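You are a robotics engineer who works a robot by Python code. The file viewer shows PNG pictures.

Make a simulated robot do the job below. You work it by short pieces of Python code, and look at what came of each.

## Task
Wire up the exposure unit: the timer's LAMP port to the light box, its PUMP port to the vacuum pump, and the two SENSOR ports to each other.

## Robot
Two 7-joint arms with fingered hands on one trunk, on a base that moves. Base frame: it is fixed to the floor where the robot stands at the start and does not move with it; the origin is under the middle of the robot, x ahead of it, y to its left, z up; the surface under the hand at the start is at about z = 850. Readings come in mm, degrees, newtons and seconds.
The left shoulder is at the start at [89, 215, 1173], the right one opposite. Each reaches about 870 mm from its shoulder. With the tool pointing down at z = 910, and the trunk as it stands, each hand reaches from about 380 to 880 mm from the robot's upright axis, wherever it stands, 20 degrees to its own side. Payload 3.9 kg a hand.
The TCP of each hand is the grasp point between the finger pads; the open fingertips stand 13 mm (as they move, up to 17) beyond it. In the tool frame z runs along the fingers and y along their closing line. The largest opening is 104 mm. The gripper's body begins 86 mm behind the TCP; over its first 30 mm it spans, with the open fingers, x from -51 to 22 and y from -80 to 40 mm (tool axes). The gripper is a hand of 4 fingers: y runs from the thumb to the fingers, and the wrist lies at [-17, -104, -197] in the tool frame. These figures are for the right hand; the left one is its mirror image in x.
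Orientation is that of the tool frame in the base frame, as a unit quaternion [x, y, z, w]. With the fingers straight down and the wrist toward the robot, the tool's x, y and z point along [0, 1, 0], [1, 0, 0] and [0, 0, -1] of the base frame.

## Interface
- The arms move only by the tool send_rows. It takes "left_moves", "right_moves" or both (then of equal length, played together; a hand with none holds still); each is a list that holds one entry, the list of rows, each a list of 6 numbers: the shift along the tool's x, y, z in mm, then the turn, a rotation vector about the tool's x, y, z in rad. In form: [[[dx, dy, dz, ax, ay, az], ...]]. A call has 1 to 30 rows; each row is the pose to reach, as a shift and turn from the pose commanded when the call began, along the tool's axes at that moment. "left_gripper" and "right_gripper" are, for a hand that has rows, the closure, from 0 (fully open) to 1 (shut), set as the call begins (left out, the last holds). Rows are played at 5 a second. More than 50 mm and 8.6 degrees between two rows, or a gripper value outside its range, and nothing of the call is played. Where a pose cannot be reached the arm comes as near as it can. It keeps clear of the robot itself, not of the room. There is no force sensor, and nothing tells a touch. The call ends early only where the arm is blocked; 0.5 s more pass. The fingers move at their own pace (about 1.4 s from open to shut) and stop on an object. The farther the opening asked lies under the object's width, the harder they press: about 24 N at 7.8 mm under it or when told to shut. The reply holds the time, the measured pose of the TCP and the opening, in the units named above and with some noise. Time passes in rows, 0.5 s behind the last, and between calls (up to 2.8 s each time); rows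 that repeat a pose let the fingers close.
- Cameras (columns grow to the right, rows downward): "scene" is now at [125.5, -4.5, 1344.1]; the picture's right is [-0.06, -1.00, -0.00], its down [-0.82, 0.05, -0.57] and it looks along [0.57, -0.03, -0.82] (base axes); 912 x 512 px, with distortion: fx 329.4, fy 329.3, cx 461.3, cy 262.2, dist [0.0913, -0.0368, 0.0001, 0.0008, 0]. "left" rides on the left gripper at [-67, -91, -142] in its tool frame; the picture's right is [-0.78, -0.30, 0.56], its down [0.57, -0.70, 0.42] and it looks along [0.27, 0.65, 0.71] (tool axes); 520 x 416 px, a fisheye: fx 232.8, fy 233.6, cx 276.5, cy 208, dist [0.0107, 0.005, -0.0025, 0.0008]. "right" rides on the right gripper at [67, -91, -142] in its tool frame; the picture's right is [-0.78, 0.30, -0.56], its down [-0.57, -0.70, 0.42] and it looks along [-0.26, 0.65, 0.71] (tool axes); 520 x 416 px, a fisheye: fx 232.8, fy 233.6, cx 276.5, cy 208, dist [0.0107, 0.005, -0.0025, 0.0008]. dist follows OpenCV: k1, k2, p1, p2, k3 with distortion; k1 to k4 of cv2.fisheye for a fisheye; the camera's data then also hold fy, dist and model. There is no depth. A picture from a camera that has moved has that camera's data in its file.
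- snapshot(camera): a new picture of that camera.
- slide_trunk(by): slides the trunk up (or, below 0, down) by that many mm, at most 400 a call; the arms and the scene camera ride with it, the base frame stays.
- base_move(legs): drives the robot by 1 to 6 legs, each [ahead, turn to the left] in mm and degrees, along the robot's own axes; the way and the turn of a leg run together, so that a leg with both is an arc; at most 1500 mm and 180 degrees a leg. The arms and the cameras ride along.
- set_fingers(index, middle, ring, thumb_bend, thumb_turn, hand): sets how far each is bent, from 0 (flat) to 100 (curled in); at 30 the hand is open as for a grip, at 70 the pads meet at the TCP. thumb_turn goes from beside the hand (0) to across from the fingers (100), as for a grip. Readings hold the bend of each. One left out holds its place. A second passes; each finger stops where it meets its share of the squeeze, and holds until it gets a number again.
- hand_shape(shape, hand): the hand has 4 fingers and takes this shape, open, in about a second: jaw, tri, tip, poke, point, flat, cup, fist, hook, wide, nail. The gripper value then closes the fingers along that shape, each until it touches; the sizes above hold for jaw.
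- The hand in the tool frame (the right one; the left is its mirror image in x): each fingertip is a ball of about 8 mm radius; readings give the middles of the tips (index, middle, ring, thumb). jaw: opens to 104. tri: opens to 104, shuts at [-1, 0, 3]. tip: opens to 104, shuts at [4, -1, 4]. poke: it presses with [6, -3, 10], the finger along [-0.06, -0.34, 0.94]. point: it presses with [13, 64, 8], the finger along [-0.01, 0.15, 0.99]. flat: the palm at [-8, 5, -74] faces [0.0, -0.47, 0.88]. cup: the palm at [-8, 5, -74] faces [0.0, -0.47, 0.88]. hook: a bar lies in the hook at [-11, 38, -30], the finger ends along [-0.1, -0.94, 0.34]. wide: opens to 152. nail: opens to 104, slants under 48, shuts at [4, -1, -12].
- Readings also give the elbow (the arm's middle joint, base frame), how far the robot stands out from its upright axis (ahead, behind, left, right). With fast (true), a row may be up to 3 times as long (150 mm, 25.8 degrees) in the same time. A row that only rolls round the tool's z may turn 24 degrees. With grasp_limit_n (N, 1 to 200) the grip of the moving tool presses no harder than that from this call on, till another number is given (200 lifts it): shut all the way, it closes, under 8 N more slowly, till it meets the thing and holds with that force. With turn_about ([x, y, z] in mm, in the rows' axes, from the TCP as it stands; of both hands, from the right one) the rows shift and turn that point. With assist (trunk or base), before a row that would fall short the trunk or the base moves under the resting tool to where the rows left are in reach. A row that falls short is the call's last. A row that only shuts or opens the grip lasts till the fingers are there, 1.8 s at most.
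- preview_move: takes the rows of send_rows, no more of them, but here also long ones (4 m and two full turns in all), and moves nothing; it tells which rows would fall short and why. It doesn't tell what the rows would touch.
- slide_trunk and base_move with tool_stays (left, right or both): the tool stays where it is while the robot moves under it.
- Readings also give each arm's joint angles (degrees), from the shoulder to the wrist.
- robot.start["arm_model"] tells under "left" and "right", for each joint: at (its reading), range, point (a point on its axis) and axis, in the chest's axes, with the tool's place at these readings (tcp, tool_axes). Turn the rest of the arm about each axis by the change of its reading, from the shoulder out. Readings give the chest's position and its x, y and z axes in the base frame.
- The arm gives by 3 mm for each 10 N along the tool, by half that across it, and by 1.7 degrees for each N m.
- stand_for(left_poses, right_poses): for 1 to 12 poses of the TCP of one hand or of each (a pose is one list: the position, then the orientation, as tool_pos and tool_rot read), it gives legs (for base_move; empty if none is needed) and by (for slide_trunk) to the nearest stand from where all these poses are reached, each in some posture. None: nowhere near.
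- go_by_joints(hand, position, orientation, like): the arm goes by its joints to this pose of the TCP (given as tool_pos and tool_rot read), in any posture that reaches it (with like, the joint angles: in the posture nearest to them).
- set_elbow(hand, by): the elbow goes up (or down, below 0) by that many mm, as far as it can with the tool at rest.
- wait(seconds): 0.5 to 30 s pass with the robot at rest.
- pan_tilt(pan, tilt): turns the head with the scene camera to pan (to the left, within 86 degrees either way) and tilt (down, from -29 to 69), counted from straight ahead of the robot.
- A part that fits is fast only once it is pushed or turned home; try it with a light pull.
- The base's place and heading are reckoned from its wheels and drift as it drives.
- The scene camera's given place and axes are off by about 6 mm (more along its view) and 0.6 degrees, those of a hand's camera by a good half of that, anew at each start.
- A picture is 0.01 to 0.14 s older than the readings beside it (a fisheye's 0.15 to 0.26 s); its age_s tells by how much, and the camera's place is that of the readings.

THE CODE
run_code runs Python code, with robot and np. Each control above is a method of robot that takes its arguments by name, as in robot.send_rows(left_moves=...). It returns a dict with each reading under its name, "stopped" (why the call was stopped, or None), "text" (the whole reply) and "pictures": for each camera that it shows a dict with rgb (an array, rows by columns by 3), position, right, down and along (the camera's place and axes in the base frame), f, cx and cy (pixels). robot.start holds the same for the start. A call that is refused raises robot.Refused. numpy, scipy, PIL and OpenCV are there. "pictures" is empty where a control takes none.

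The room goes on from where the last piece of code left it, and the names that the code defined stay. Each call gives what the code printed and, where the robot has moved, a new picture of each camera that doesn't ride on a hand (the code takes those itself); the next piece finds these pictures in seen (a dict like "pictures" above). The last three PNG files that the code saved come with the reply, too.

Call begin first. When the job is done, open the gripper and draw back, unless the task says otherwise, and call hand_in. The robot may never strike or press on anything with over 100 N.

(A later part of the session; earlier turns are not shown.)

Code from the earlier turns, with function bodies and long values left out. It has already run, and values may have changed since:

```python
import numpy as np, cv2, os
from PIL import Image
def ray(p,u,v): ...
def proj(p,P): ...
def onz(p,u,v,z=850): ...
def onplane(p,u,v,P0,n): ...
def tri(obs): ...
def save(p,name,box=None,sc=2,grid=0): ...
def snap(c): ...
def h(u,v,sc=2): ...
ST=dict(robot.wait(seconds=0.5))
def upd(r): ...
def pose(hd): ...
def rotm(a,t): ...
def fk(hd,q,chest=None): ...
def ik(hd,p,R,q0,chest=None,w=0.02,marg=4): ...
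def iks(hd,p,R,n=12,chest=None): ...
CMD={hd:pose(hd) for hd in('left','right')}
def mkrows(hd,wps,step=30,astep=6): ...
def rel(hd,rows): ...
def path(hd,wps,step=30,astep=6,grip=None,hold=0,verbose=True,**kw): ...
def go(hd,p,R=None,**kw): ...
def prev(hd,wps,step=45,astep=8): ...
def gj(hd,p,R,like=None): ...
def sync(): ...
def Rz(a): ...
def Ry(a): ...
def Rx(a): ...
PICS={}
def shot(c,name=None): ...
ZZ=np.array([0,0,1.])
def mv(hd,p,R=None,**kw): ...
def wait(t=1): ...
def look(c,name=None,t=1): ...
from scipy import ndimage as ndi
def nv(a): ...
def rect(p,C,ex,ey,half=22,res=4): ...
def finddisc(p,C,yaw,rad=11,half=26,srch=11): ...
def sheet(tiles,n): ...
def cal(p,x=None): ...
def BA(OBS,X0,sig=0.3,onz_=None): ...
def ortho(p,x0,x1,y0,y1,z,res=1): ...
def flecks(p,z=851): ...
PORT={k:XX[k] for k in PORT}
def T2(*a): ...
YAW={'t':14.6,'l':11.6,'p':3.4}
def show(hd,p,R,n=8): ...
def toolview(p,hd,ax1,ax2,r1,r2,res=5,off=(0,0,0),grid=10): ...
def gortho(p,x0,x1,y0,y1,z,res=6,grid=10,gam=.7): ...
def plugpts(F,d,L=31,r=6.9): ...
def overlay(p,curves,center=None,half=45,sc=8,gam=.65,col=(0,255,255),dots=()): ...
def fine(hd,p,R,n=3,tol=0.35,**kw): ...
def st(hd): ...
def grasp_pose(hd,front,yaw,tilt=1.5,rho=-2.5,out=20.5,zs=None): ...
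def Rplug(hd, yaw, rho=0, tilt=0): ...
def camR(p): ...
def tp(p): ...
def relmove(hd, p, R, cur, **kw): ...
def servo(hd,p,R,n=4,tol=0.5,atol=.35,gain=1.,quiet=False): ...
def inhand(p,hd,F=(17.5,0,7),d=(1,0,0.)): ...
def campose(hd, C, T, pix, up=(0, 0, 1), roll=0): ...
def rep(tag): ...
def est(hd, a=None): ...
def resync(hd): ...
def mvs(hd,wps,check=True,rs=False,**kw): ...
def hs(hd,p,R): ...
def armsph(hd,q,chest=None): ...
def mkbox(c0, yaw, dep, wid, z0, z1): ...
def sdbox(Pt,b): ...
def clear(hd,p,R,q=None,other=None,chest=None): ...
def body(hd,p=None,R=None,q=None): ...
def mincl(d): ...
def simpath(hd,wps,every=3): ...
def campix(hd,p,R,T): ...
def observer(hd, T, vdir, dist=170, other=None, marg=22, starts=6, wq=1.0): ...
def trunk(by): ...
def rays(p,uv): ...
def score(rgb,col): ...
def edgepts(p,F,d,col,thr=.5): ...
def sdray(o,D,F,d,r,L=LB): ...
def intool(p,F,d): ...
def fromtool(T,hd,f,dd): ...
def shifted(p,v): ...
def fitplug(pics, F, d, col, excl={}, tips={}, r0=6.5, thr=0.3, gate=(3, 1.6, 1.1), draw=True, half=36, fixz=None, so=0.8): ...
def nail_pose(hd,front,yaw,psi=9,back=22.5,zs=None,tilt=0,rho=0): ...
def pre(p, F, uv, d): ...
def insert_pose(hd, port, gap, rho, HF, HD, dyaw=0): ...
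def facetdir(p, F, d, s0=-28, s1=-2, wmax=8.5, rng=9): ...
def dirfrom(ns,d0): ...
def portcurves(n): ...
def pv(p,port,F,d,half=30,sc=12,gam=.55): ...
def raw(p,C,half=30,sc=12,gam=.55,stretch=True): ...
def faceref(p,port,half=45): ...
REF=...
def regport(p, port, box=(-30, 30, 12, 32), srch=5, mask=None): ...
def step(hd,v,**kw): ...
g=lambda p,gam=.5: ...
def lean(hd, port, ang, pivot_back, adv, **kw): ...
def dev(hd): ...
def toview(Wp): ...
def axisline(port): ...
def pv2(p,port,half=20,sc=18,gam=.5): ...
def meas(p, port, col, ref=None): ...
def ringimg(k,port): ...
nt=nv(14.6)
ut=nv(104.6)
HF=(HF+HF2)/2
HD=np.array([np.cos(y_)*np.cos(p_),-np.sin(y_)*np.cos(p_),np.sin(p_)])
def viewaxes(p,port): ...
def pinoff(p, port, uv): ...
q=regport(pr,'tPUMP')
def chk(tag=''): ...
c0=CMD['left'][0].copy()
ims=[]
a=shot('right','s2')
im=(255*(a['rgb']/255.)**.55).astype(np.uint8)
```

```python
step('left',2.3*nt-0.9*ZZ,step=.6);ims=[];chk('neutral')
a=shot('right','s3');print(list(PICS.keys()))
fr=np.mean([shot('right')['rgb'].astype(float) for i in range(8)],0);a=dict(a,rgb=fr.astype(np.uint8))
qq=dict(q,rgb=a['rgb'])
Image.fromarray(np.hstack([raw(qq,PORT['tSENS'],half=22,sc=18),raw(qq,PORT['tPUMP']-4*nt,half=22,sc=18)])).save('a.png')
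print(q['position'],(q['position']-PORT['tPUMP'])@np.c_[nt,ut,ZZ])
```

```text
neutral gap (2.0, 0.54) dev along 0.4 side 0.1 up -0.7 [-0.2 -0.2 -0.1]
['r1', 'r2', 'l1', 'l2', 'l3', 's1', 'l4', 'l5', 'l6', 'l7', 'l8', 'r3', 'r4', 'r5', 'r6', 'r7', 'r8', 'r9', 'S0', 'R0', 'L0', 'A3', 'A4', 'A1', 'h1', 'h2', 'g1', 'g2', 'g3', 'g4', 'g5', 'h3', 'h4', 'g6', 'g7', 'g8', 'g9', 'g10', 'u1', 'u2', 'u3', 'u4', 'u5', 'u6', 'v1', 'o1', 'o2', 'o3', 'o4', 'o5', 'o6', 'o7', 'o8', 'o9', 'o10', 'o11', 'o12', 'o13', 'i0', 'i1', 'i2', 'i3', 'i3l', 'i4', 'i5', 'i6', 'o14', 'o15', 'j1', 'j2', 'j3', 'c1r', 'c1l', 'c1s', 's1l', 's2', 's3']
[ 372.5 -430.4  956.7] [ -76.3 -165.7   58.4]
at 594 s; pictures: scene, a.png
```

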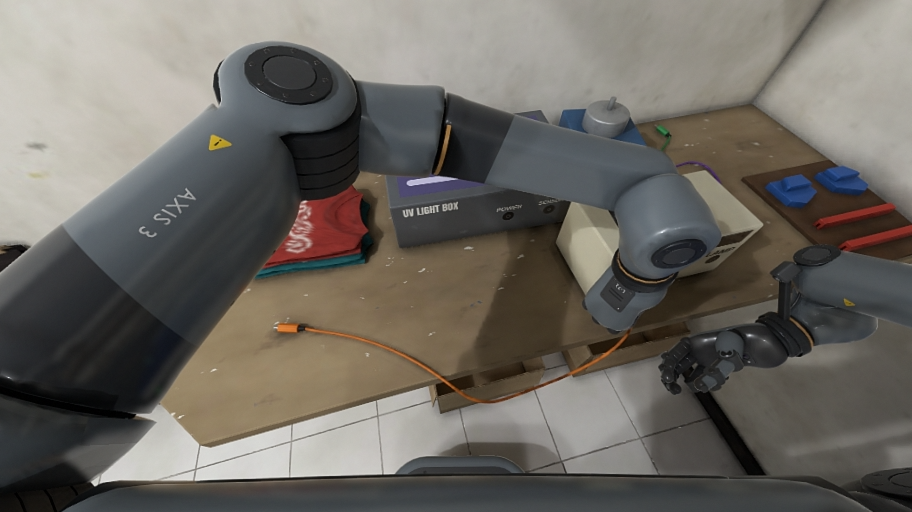

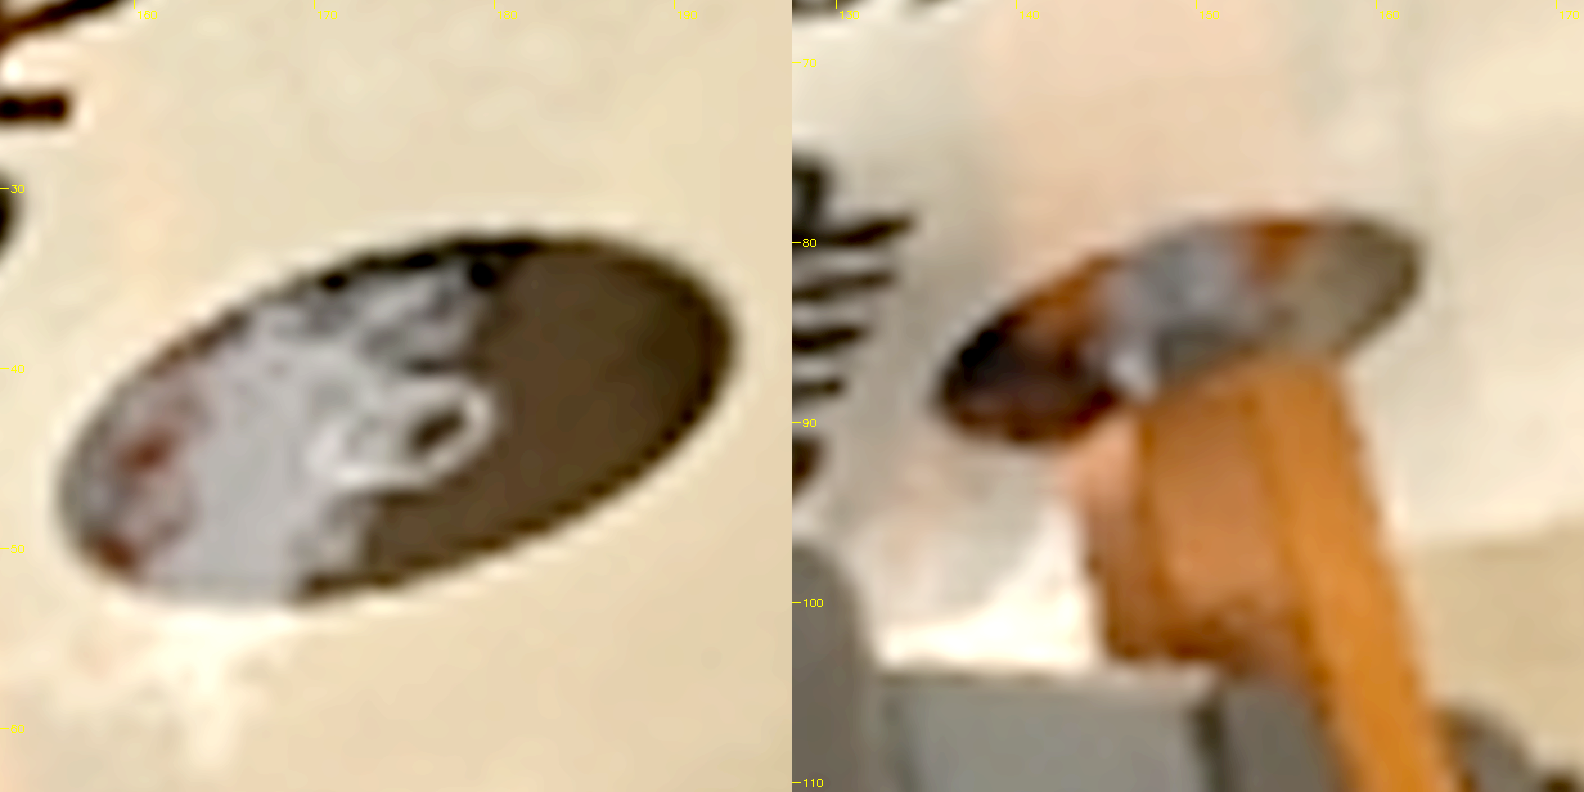

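```python
ims=[]
def avg(c,n=5):
    a=shot(c);fr=np.mean([a['rgb'].astype(float)]+[shot(c)['rgb'].astype(float) for i in range(n-1)],0);return dict(a,rgb=fr.astype(np.uint8))
chk('before');st('left')
go('left',CMD['left'][0],hold=3,grip=1.0,grasp_limit_n=2,verbose=False);chk('2N');st('left')
go('left',CMD['left'][0],hold=3,grip=0.84,verbose=False);chk('open');st('left')
Image.fromarray(sheet(ims,3)).save('a.png')
a=avg('right');qq=dict(q,rgb=a['rgb'])
Image.fromarray(np.hstack([raw(qq,PORT['tPUMP']-15*nt,half=35,sc=11),overlay(qq,plugpts(PORT['tPUMP']-4.*nt,nt,30.5,6.3)+portcurves('tPUMP'),center=PORT['tPUMP']-15*nt,half=35,sc=11)])).save('b.png')
```

```text
before gap (2.0, 0.51) dev along 0.4 side 0.1 up -0.7 [-0.2 -0.2 -0.1]
left [ 378.6 -261.5  888.9] w 5.6 [[-7.6, 8.1, -11.8], [10.9, -3.7, -57.3], [30.5, -5.8, -64.0], [-1.4, -15.0, -13.4]] [75.0, 100.0, 100.0, 50.0, 100.0]
2N gap (1.7, 0.96) dev along -0.7 side 1.2 up -1.1 [-0.2 -0.2 -0.1]
left [ 378.4 -260.4  888.3] w 6.2 [[-7.6, 8.1, -11.8], [10.9, -3.7, -51.1], [29.8, -5.6, -58.3], [0.0, -16.2, -11.2]] [75.0, 96.0, 98.0, 50.0, 100.0]
open gap (2.6, 0.48) dev along 1.0 side 0.5 up -0.4 [-0.2 -0.1 -0.1]
left [ 380.5 -260.4  889.9] w 17.2 [[-9.2, 15.3, -11.0], [11.6, -4.4, -46.2], [30.0, -8.2, -53.5], [-0.3, -16.5, -13.2]] [73.0, 93.0, 95.0, 50.0, 100.0]
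at 598 s; pictures: scene, a.png, b.png
```

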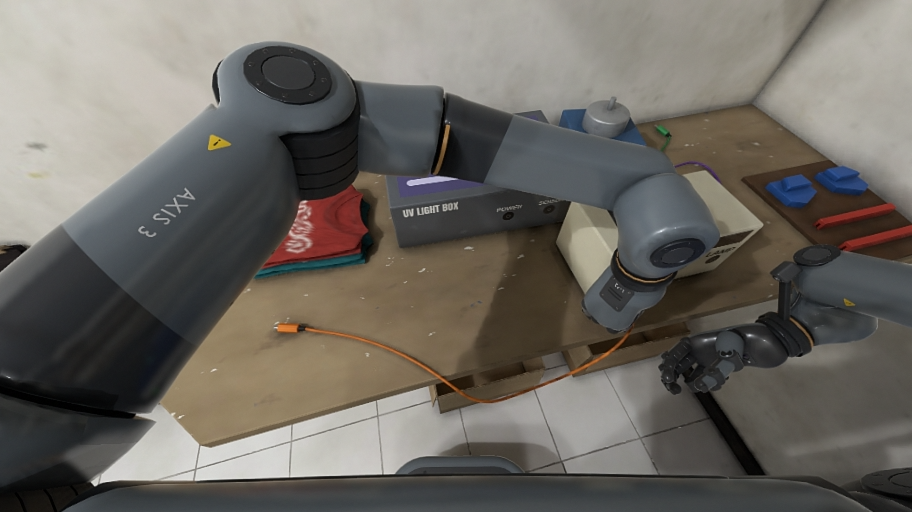

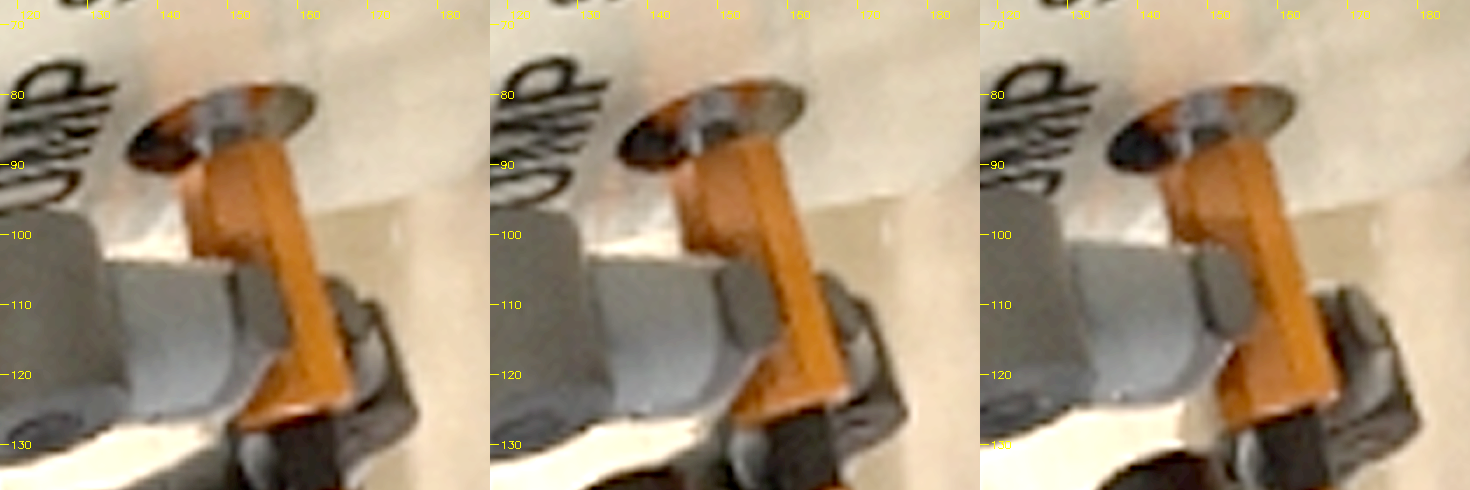

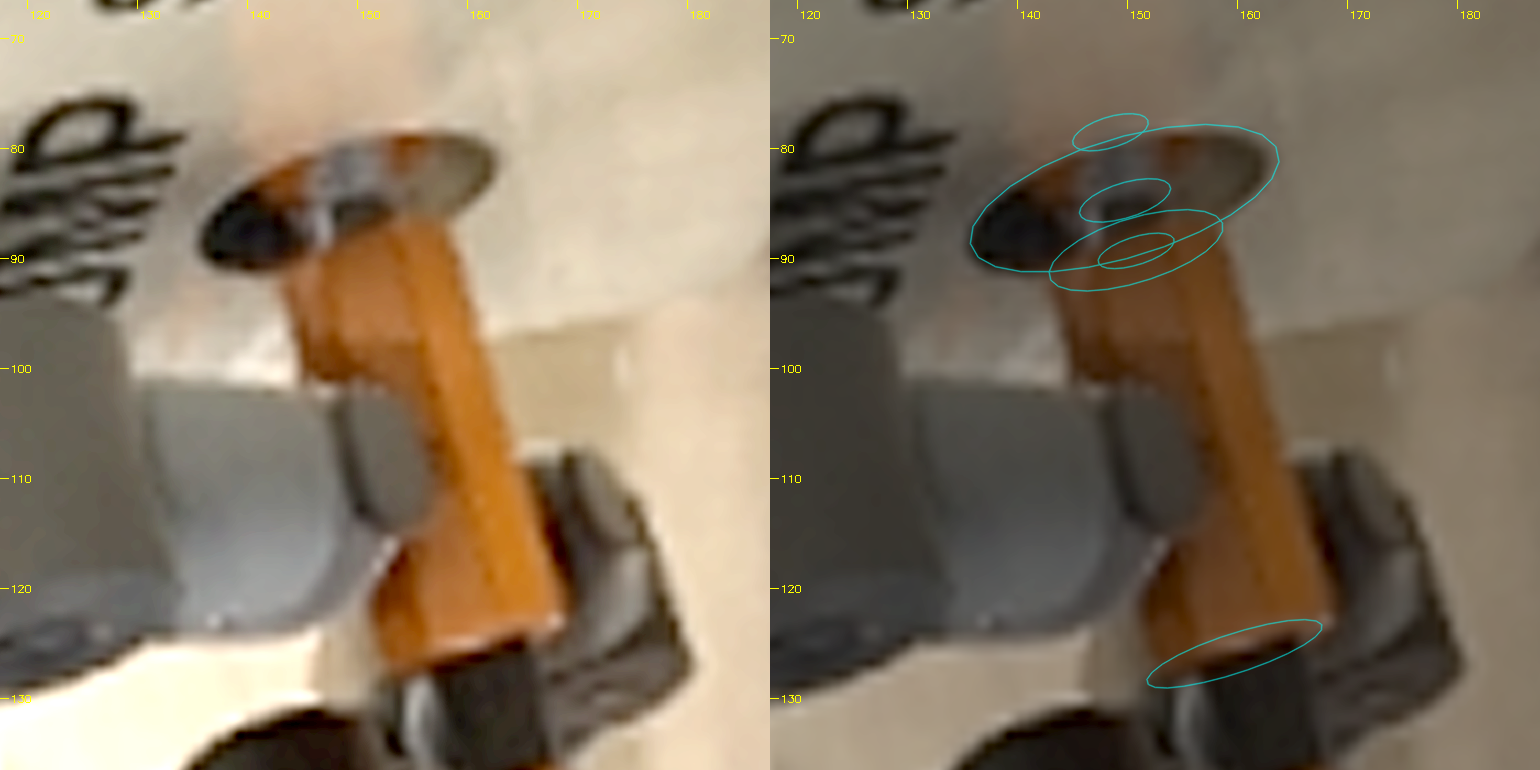

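```python
ims=[]
step('left',-2.5*nt,step=1);lean('left','tPUMP',1.5,26,0)
go('left',CMD['left'][0],hold=4,grip=1.0,grasp_limit_n=5,verbose=False);wait(1);chk('5N');st('left')
go('left',CMD['left'][0],hold=4,grip=1.0,grasp_limit_n=24,verbose=False);wait(.5);chk('24N');st('left')
Image.fromarray(sheet(ims,3)).save('a.png')
```

```text
5N gap (2.2, 1.06) dev along 0.3 side 1.3 up -1.6 [ 0.  -0.2 -0. ]
left [ 376.6 -260.6  887.4] w 7.5 [[-7.6, 7.8, -11.9], [11.1, -3.6, -51.7], [30.7, -6.4, -58.4], [-0.3, -15.7, -12.8]] [75.0, 97.0, 99.0, 50.0, 100.0]
24N gap (2.2, 1.16) dev along 0.4 side 1.4 up -1.6 [ 0.  -0.1 -0.1]
left [ 376.7 -260.5  887.4] w 5.6 [[-7.6, 7.8, -11.9], [11.5, -2.4, -56.6], [30.8, -5.0, -64.5], [-0.3, -15.7, -12.8]] [75.0, 100.0, 100.0, 50.0, 100.0]
at 606 s; pictures: scene, a.png
```

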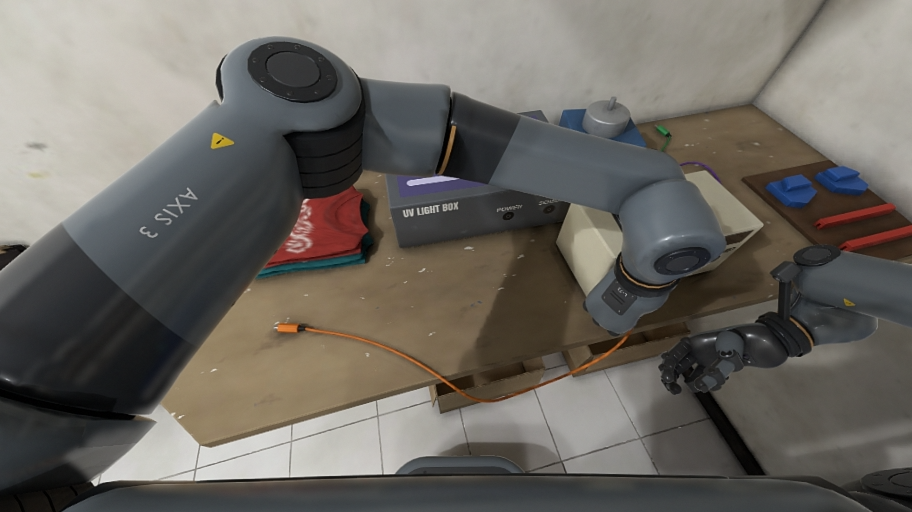

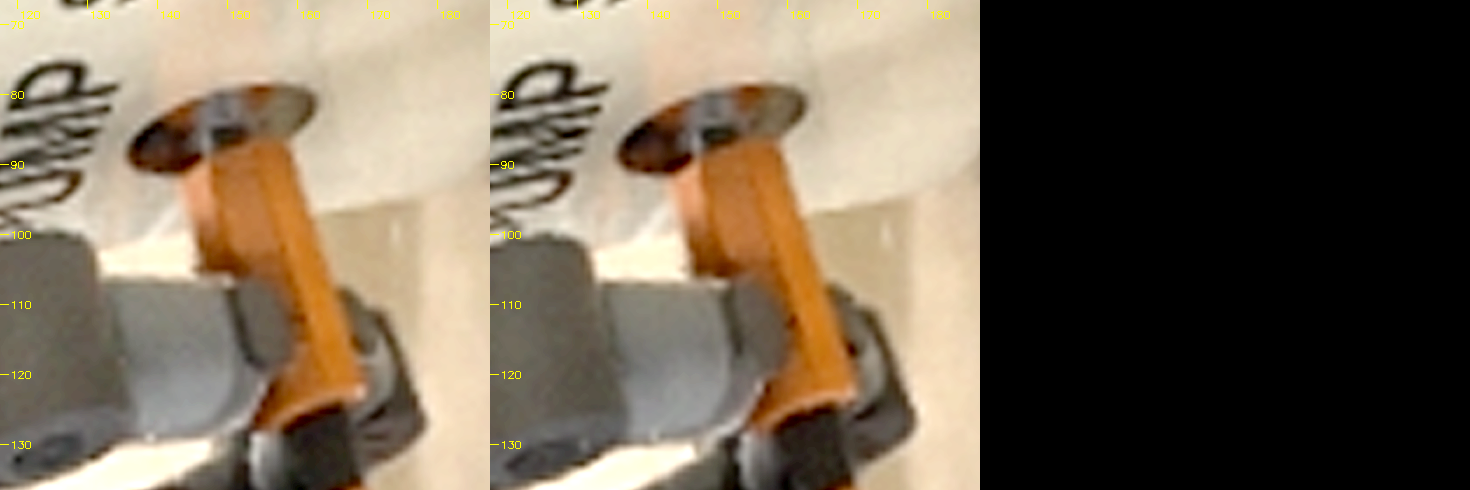

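```python
ims=[]
step('left',1.6*ZZ,step=.5);chk('up')
for i in range(5):
    step('left',1.2*nt,step=.6);g_,d_=chk('adv %d'%(i+1))
    if d_<-5.2: break
Image.fromarray(sheet(ims,3)).save('a.png')
```

```text
up gap (2.1, 0.67) dev along 0.2 side 1.0 up -2.1 [-0.  -0.1 -0.1]
adv 1 gap (1.7, 0.73) dev along -0.8 side 0.2 up -1.2 [-0.  -0.2 -0.1]
adv 2 gap (1.6, 0.22) dev along -1.4 side 0.7 up -1.1 [-0.  -0.2 -0.2]
adv 3 gap (1.8, 0.5) dev along -2.8 side 0.6 up -1.4 [-0.  -0.2 -0.1]
adv 4 gap (1.5, 0.63) dev along -3.8 side 0.1 up -1.4 [-0.  -0.2 -0.1]
adv 5 gap (1.0, 0.54) dev along -4.9 side 0.2 up -1.3 [-0.  -0.2 -0.2]
at 614 s; pictures: scene, a.png
```

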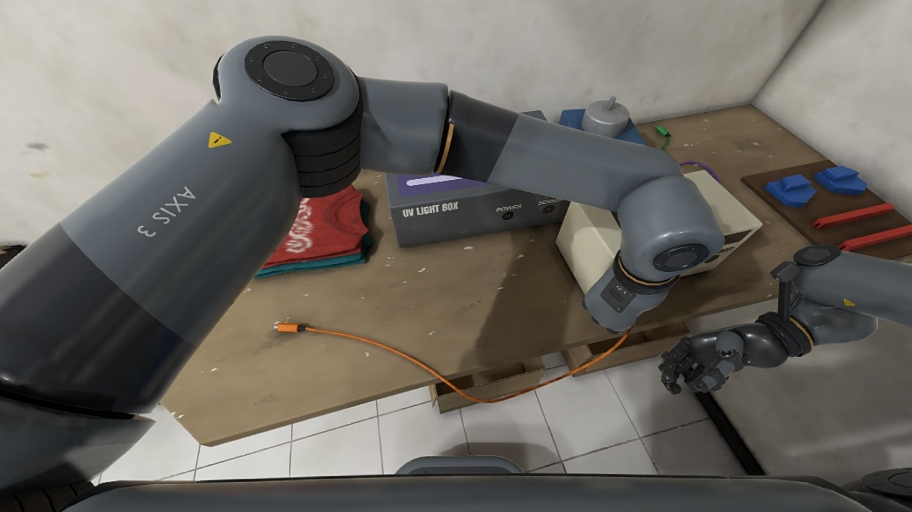

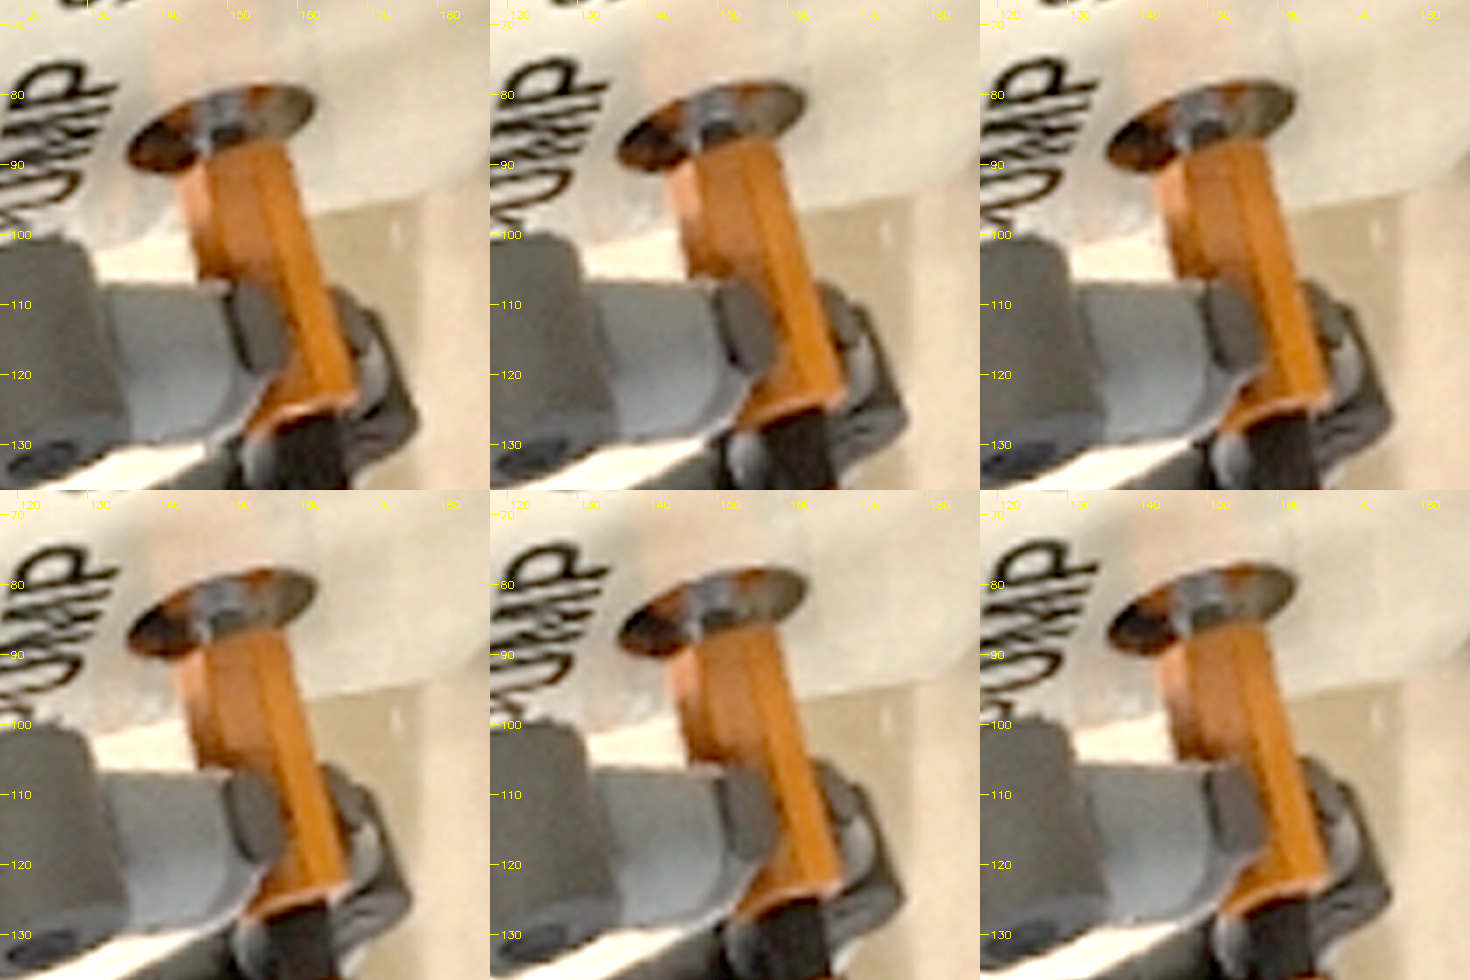

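```python
ims=[]
for i in range(3):
    step('left',1.0*nt,step=.5);g_,d_=chk('adv %d'%(i+1));print(ST['robot x, y, heading'],ST['chest position'],ST['left_fingertips'][0],ST['left_fingertips'][3])
    if d_<-7.3 or g_<-.5: break
Image.fromarray(sheet(ims,3)).save('a.png')
a=shot('right','s4');save(a,'b.png')
```

```text
adv 1 gap (0.7, 0.52) dev along -5.2 side 0.8 up -1.2 [-0.1 -0.1 -0.2]
[-0.1, -5.3, -0.1] [-1.5, -0.2, 1152.6] [-7.6, 8.0, -11.1] [1.0, -13.7, -13.0]
adv 2 gap (-0.4, 0.53) dev along -3.9 side 1.1 up -1.4 [-0.  -0.1 -0.2]
[-0.1, -5.3, -0.1] [-1.4, -0.1, 1152.6] [-7.6, 8.0, -11.1] [1.0, -13.7, -13.0]
adv 3 gap (-0.4, 0.28) dev along -4.9 side 1.0 up -1.1 [-0.  -0.2 -0.2]
[-0.1, -5.3, -0.1] [-1.5, -0.2, 1152.6] [-7.6, 8.0, -11.1] [0.3, -14.2, -12.0]
at 618 s; pictures: scene, a.png, b.png
```

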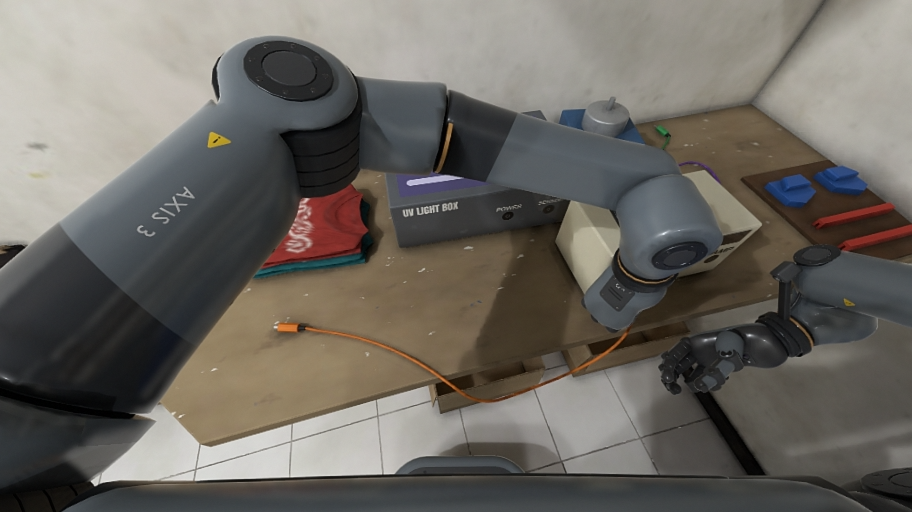

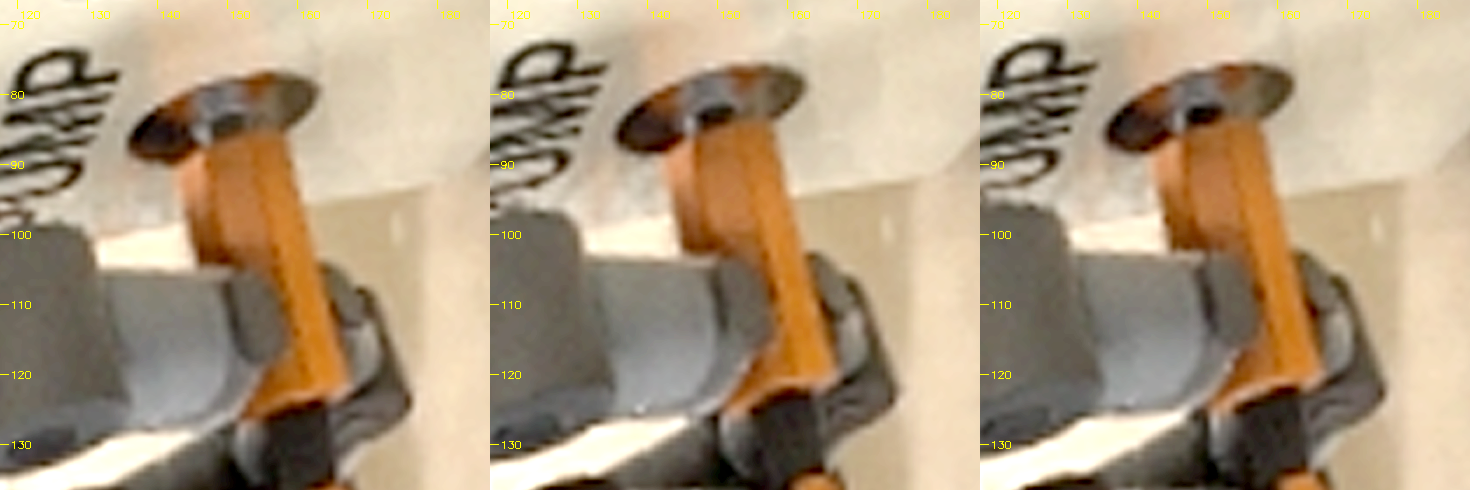

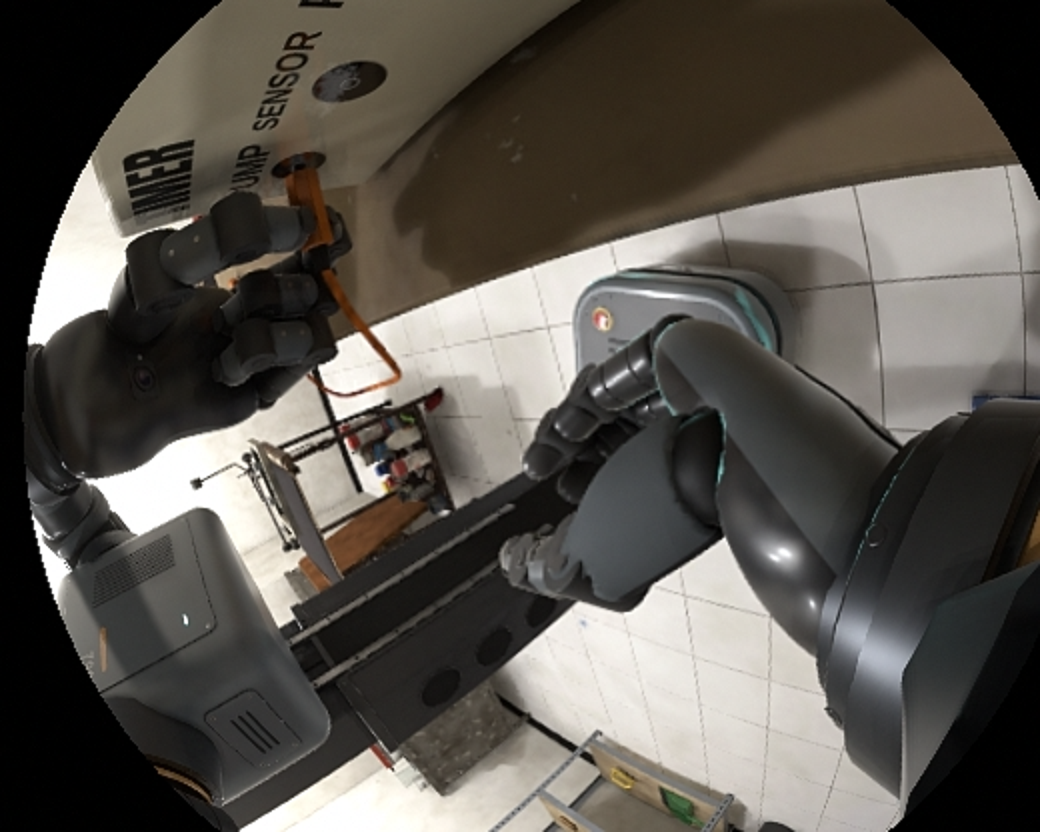

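```python
print([ (k,PICS[k]['base']) for k in ('r1','S0','v1','o5','j1') if 'base' in PICS[k]])
ims=[]
step('left',-5*nt,step=.8);chk('ease')
for i in range(8):
    step('left',-1.0*nt,step=.5);g_,d_=chk('back %d'%(i+1))
    if g_>2.6 or d_>6: break
Image.fromarray(sheet(ims,3)).save('a.png')
```

```text
[('r1', [-0.1, -5.3, -0.1]), ('v1', [-0.1, -5.3, -0.1]), ('o5', [-0.1, -5.3, -0.1]), ('j1', [-0.1, -5.3, -0.1])]
ease gap (-0.0, 0.3) dev along -0.3 side -0.0 up -0.6 [-0.  -0.2 -0.1]
back 1 gap (-0.1, 0.09) dev along 0.5 side -0.1 up -1.3 [-0.  -0.2 -0.2]
back 2 gap (0.8, -0.26) dev along 0.6 side 1.2 up -0.7 [-0.  -0.2 -0.2]
back 3 gap (1.2, -0.51) dev along 1.4 side 1.7 up -0.7 [-0.  -0.2 -0.3]
back 4 gap (4.0, -0.56) dev along 1.6 side 0.8 up -1.3 [ 0.  -0.3 -0.2]
at 625 s; pictures: scene, a.png
```

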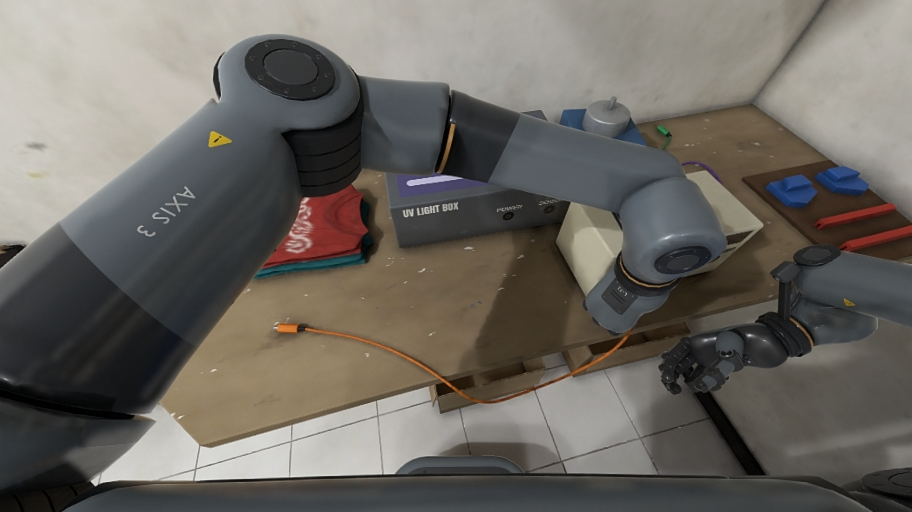

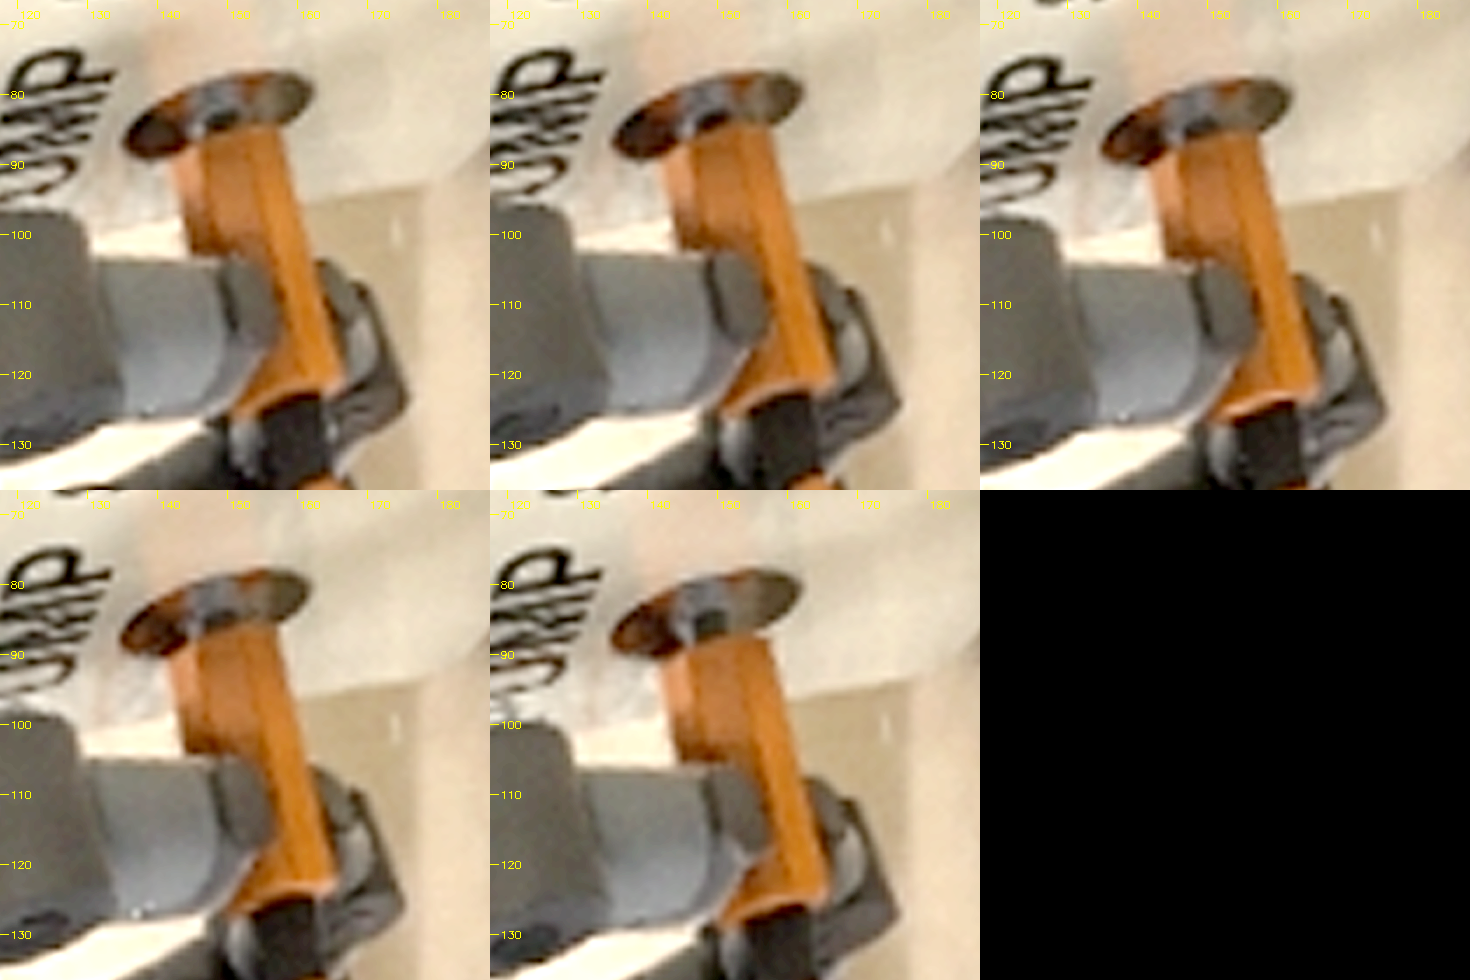

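```python
def shiftof(a,b,box,srch=5):
    u0,v0,u1,v1=box;sc=6
    G=lambda p:(lambda g:ndi.gaussian_filter(g,.6)-ndi.gaussian_filter(g,3))(p['rgb'].astype(np.float32).mean(2))
    A=cv2.resize(G(a)[v0:v1,u0:u1],None,fx=sc,fy=sc,interpolation=cv2.INTER_CUBIC);B=cv2.resize(G(b)[v0-srch:v1+srch,u0-srch:u1+srch],None,fx=sc,fy=sc,interpolation=cv2.INTER_CUBIC)
    cc=cv2.matchTemplate(B,A,cv2.TM_CCOEFF_NORMED);i,j=np.unravel_index(cc.argmax(),cc.shape);return round(j/sc-srch,2),round(i/sc-srch,2),round(float(cc.max()),2)
a5=avg('right');PICS['s5']=a5
for k in('s2','s3','s4','s5'):
    print(k,'TIMER',shiftof(PICS['s1'],PICS[k],(60,70,97,98)),'SENSOR',shiftof(PICS['s1'],PICS[k],(128,18,160,66)),'specks',shiftof(PICS['s1'],PICS[k],(245,52,268,86)),'edge',shiftof(PICS['s1'],PICS[k],(330,95,380,125)),'base',shiftof(PICS['s1'],PICS[k],(285,135,320,175)))
```

```text
s2 TIMER (np.float64(0.0), np.float64(-0.33), 0.99) SENSOR (np.float64(0.0), np.float64(-0.33), 0.99) specks (np.float64(-0.17), np.float64(-0.17), 0.98) edge (np.float64(0.0), np.float64(-0.33), 0.99) base (np.float64(0.0), np.float64(0.0), 1.0)
s3 TIMER (np.float64(-0.33), np.float64(0.83), 0.99) SENSOR (np.float64(-0.5), np.float64(0.83), 0.98) specks (np.float64(-0.33), np.float64(0.67), 0.98) edge (np.float64(0.33), np.float64(0.5), 0.99) base (np.float64(0.0), np.float64(0.0), 0.99)
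s4 TIMER (np.float64(0.17), np.float64(-2.5), 0.98) SENSOR (np.float64(-0.5), np.float64(-1.67), 0.97) specks (np.float64(-0.17), np.float64(-0.83), 0.97) edge (np.float64(-0.17), np.float64(-1.0), 0.98) base (np.float64(0.0), np.float64(0.17), 0.98)
s5 TIMER (np.float64(-0.83), np.float64(0.67), 0.97) SENSOR (np.float64(-1.33), np.float64(1.17), 0.94) specks (np.float64(-0.33), np.float64(1.67), 0.98) edge (np.float64(0.33), np.float64(1.67), 0.95) base (np.float64(0.0), np.float64(0.0), 0.99)
at 625 s; pictures: none, as the robot has not moved
```

```python
T=[]
for k in ['i0','i1','i2','i3','i4','i5','i6','j1','j2','j3','o14','o15']:
    p=PICS[k];F,d=fromtool(p['tool']['left'],'left',HF,HD)
    im=raw(p,F,half=24,sc=8);cv2.putText(im,k+' '+p['cam']+' %d'%np.linalg.norm(F-p['position']),(60,370),0,.6,(255,0,0),2);T.append(im)
Image.fromarray(sheet(T,4)).save('a.png')
```

```text
at 625 s; pictures: a.png
```

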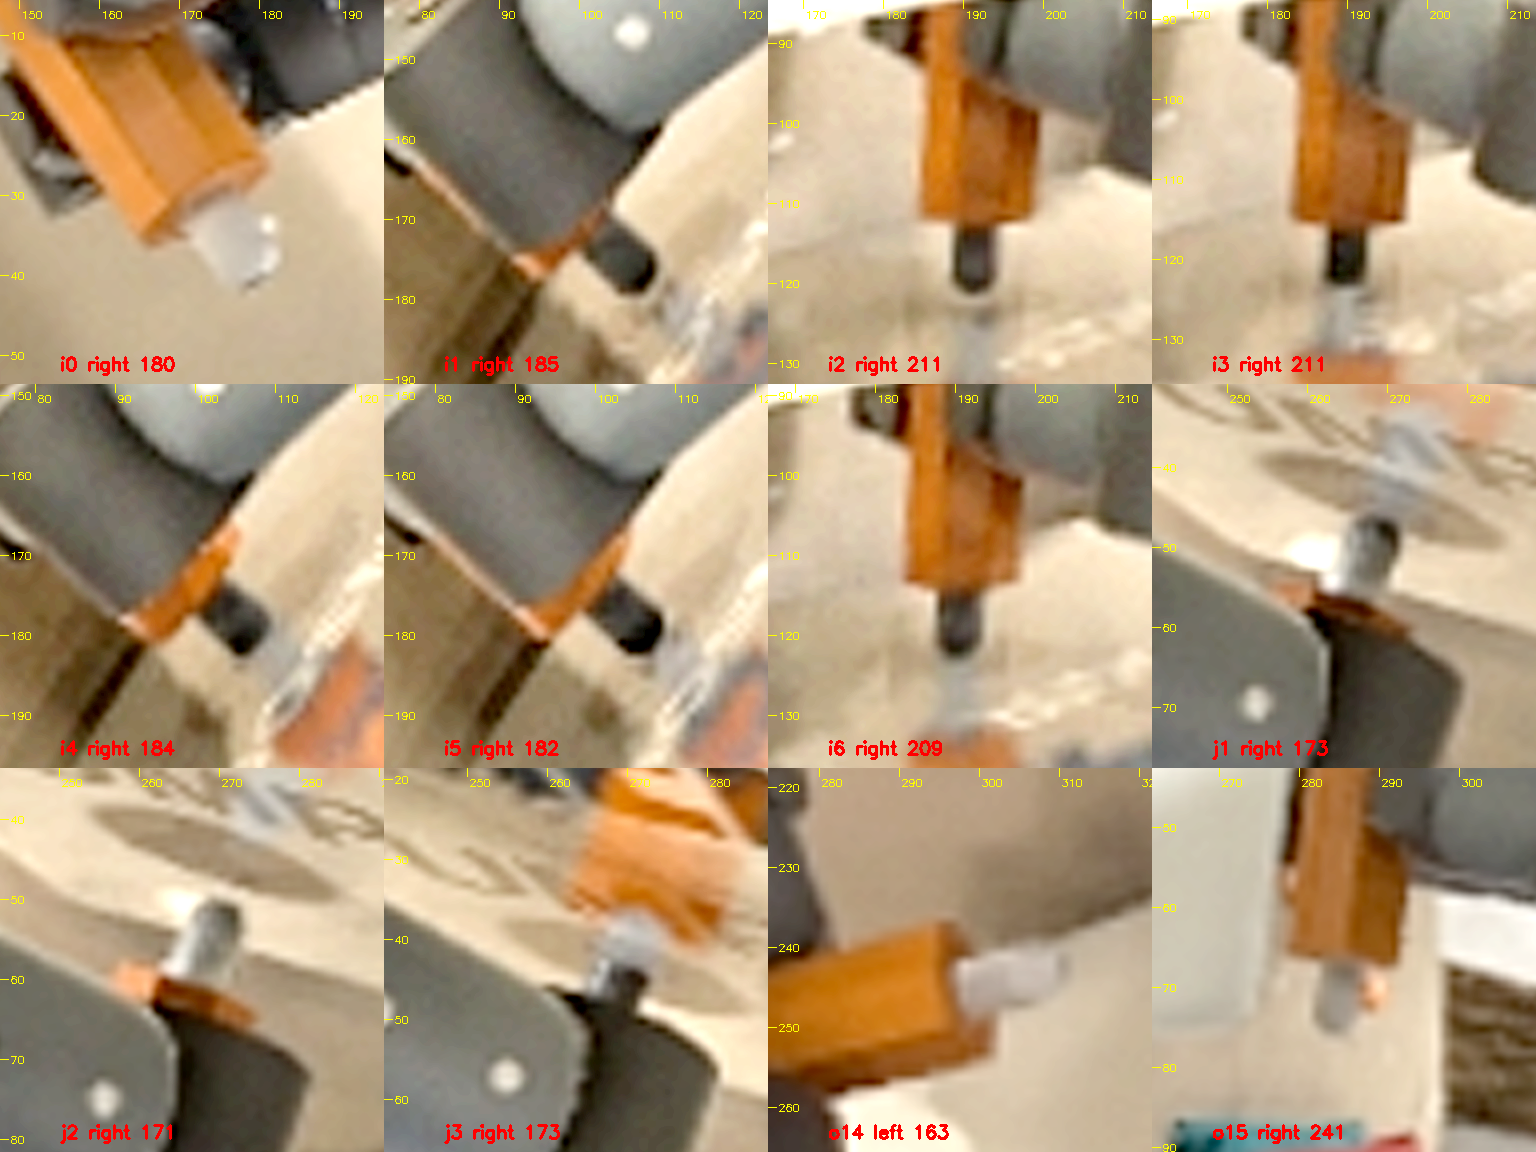

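```python
print({k:v.shape for k,v in REF.items()})
def rect(p,port,half=14,res=14):
    q_=cal(p);n=nv(YAW[port[0]]);ex=np.cross(n,ZZ);g_=np.arange(-half,half,1/res);X,Z=np.meshgrid(g_,-g_)
    uv=proj(q_,PORT[port]+X.reshape(-1,1)*ex+Z.reshape(-1,1)*ZZ)
    return cv2.remap(p['rgb'],uv[:,0].reshape(X.shape).astype(np.float32),uv[:,1].reshape(X.shape).astype(np.float32),cv2.INTER_CUBIC)
T=[]
for port in PORT:
    n=nv(YAW[port[0]]);c=[]
    for k,p in PICS.items():
        if 'position' not in p or 'cam' not in p: continue
        v=PORT[port]-p['position'];d=np.linalg.norm(v);cs=v@n/d
        if v@p['along']/d<.45 or cs<.4: continue
        uv=proj(cal(p),PORT[port])
        if not(10<uv[0]<p['rgb'].shape[1]-10 and 10<uv[1]<p['rgb'].shape[0]-10): continue
        c.append((d/p['f']/np.sqrt(cs),k))
    c.sort();print(port,[(k,round(s,2)) for s,k in c[:6]])
    for s,k in c[:5]:
        im=rect(PICS[k],port,14,8).astype(float);lo,hi=np.percentile(im,[1,99]);im=(255*np.clip((im-lo)/(hi-lo),0,1)**.7).astype(np.uint8);cv2.putText(im,port+' '+k,(4,14),0,.5,(255,0,0),1);T.append(im)
    T+=[np.zeros((224,224,3),np.uint8)]*(5-len(c[:5]))
Image.fromarray(sheet(T,5)).save('a.png')
```

```text
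{'lSENS': (271, 271, 3), 'lPOW': (271, 271, 3), 'tPUMP': (271, 271, 3), 'tSENS': (271, 271, 3), 'tLAMP': (271, 271, 3), 'pPOW': (271, 271, 3)}
tPUMP [('s1', np.float64(1.28)), ('s2', np.float64(1.29)), ('s4', np.float64(1.29)), ('s3', np.float64(1.29)), ('r8', np.float64(1.47)), ('r7', np.float64(1.73))]
tSENS [('s1', np.float64(0.85)), ('s5', np.float64(0.85)), ('s3', np.float64(0.85)), ('s2', np.float64(0.85)), ('s4', np.float64(0.86)), ('r8', np.float64(1.35))]
tPED [('r7', np.float64(1.3)), ('r8', np.float64(1.31)), ('r2', np.float64(1.69)), ('r9', np.float64(1.73)), ('A3', np.float64(2.94))]
tLAMP [('r7', np.float64(1.22)), ('r8', np.float64(1.37)), ('r2', np.float64(1.43)), ('r9', np.float64(1.83)), ('A3', np.float64(3.18))]
lPOW [('o3', np.float64(0.69)), ('o10', np.float64(0.75)), ('o2', np.float64(1.0)), ('l5', np.float64(1.27)), ('l3', np.float64(1.29)), ('l4', np.float64(1.51))]
pPOW [('o15', np.float64(0.92)), ('i2', np.float64(0.92)), ('i3', np.float64(0.92)), ('i6', np.float64(0.93)), ('i0', np.float64(1.21)), ('i1', np.float64(1.21))]
lSENS [('o13', np.float64(1.03)), ('o8', np.float64(1.04)), ('o11', np.float64(1.04)), ('o2', np.float64(1.09)), ('l3', np.float64(1.35)), ('l5', np.float64(1.45))]
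at 625 s; pictures: a.png
```

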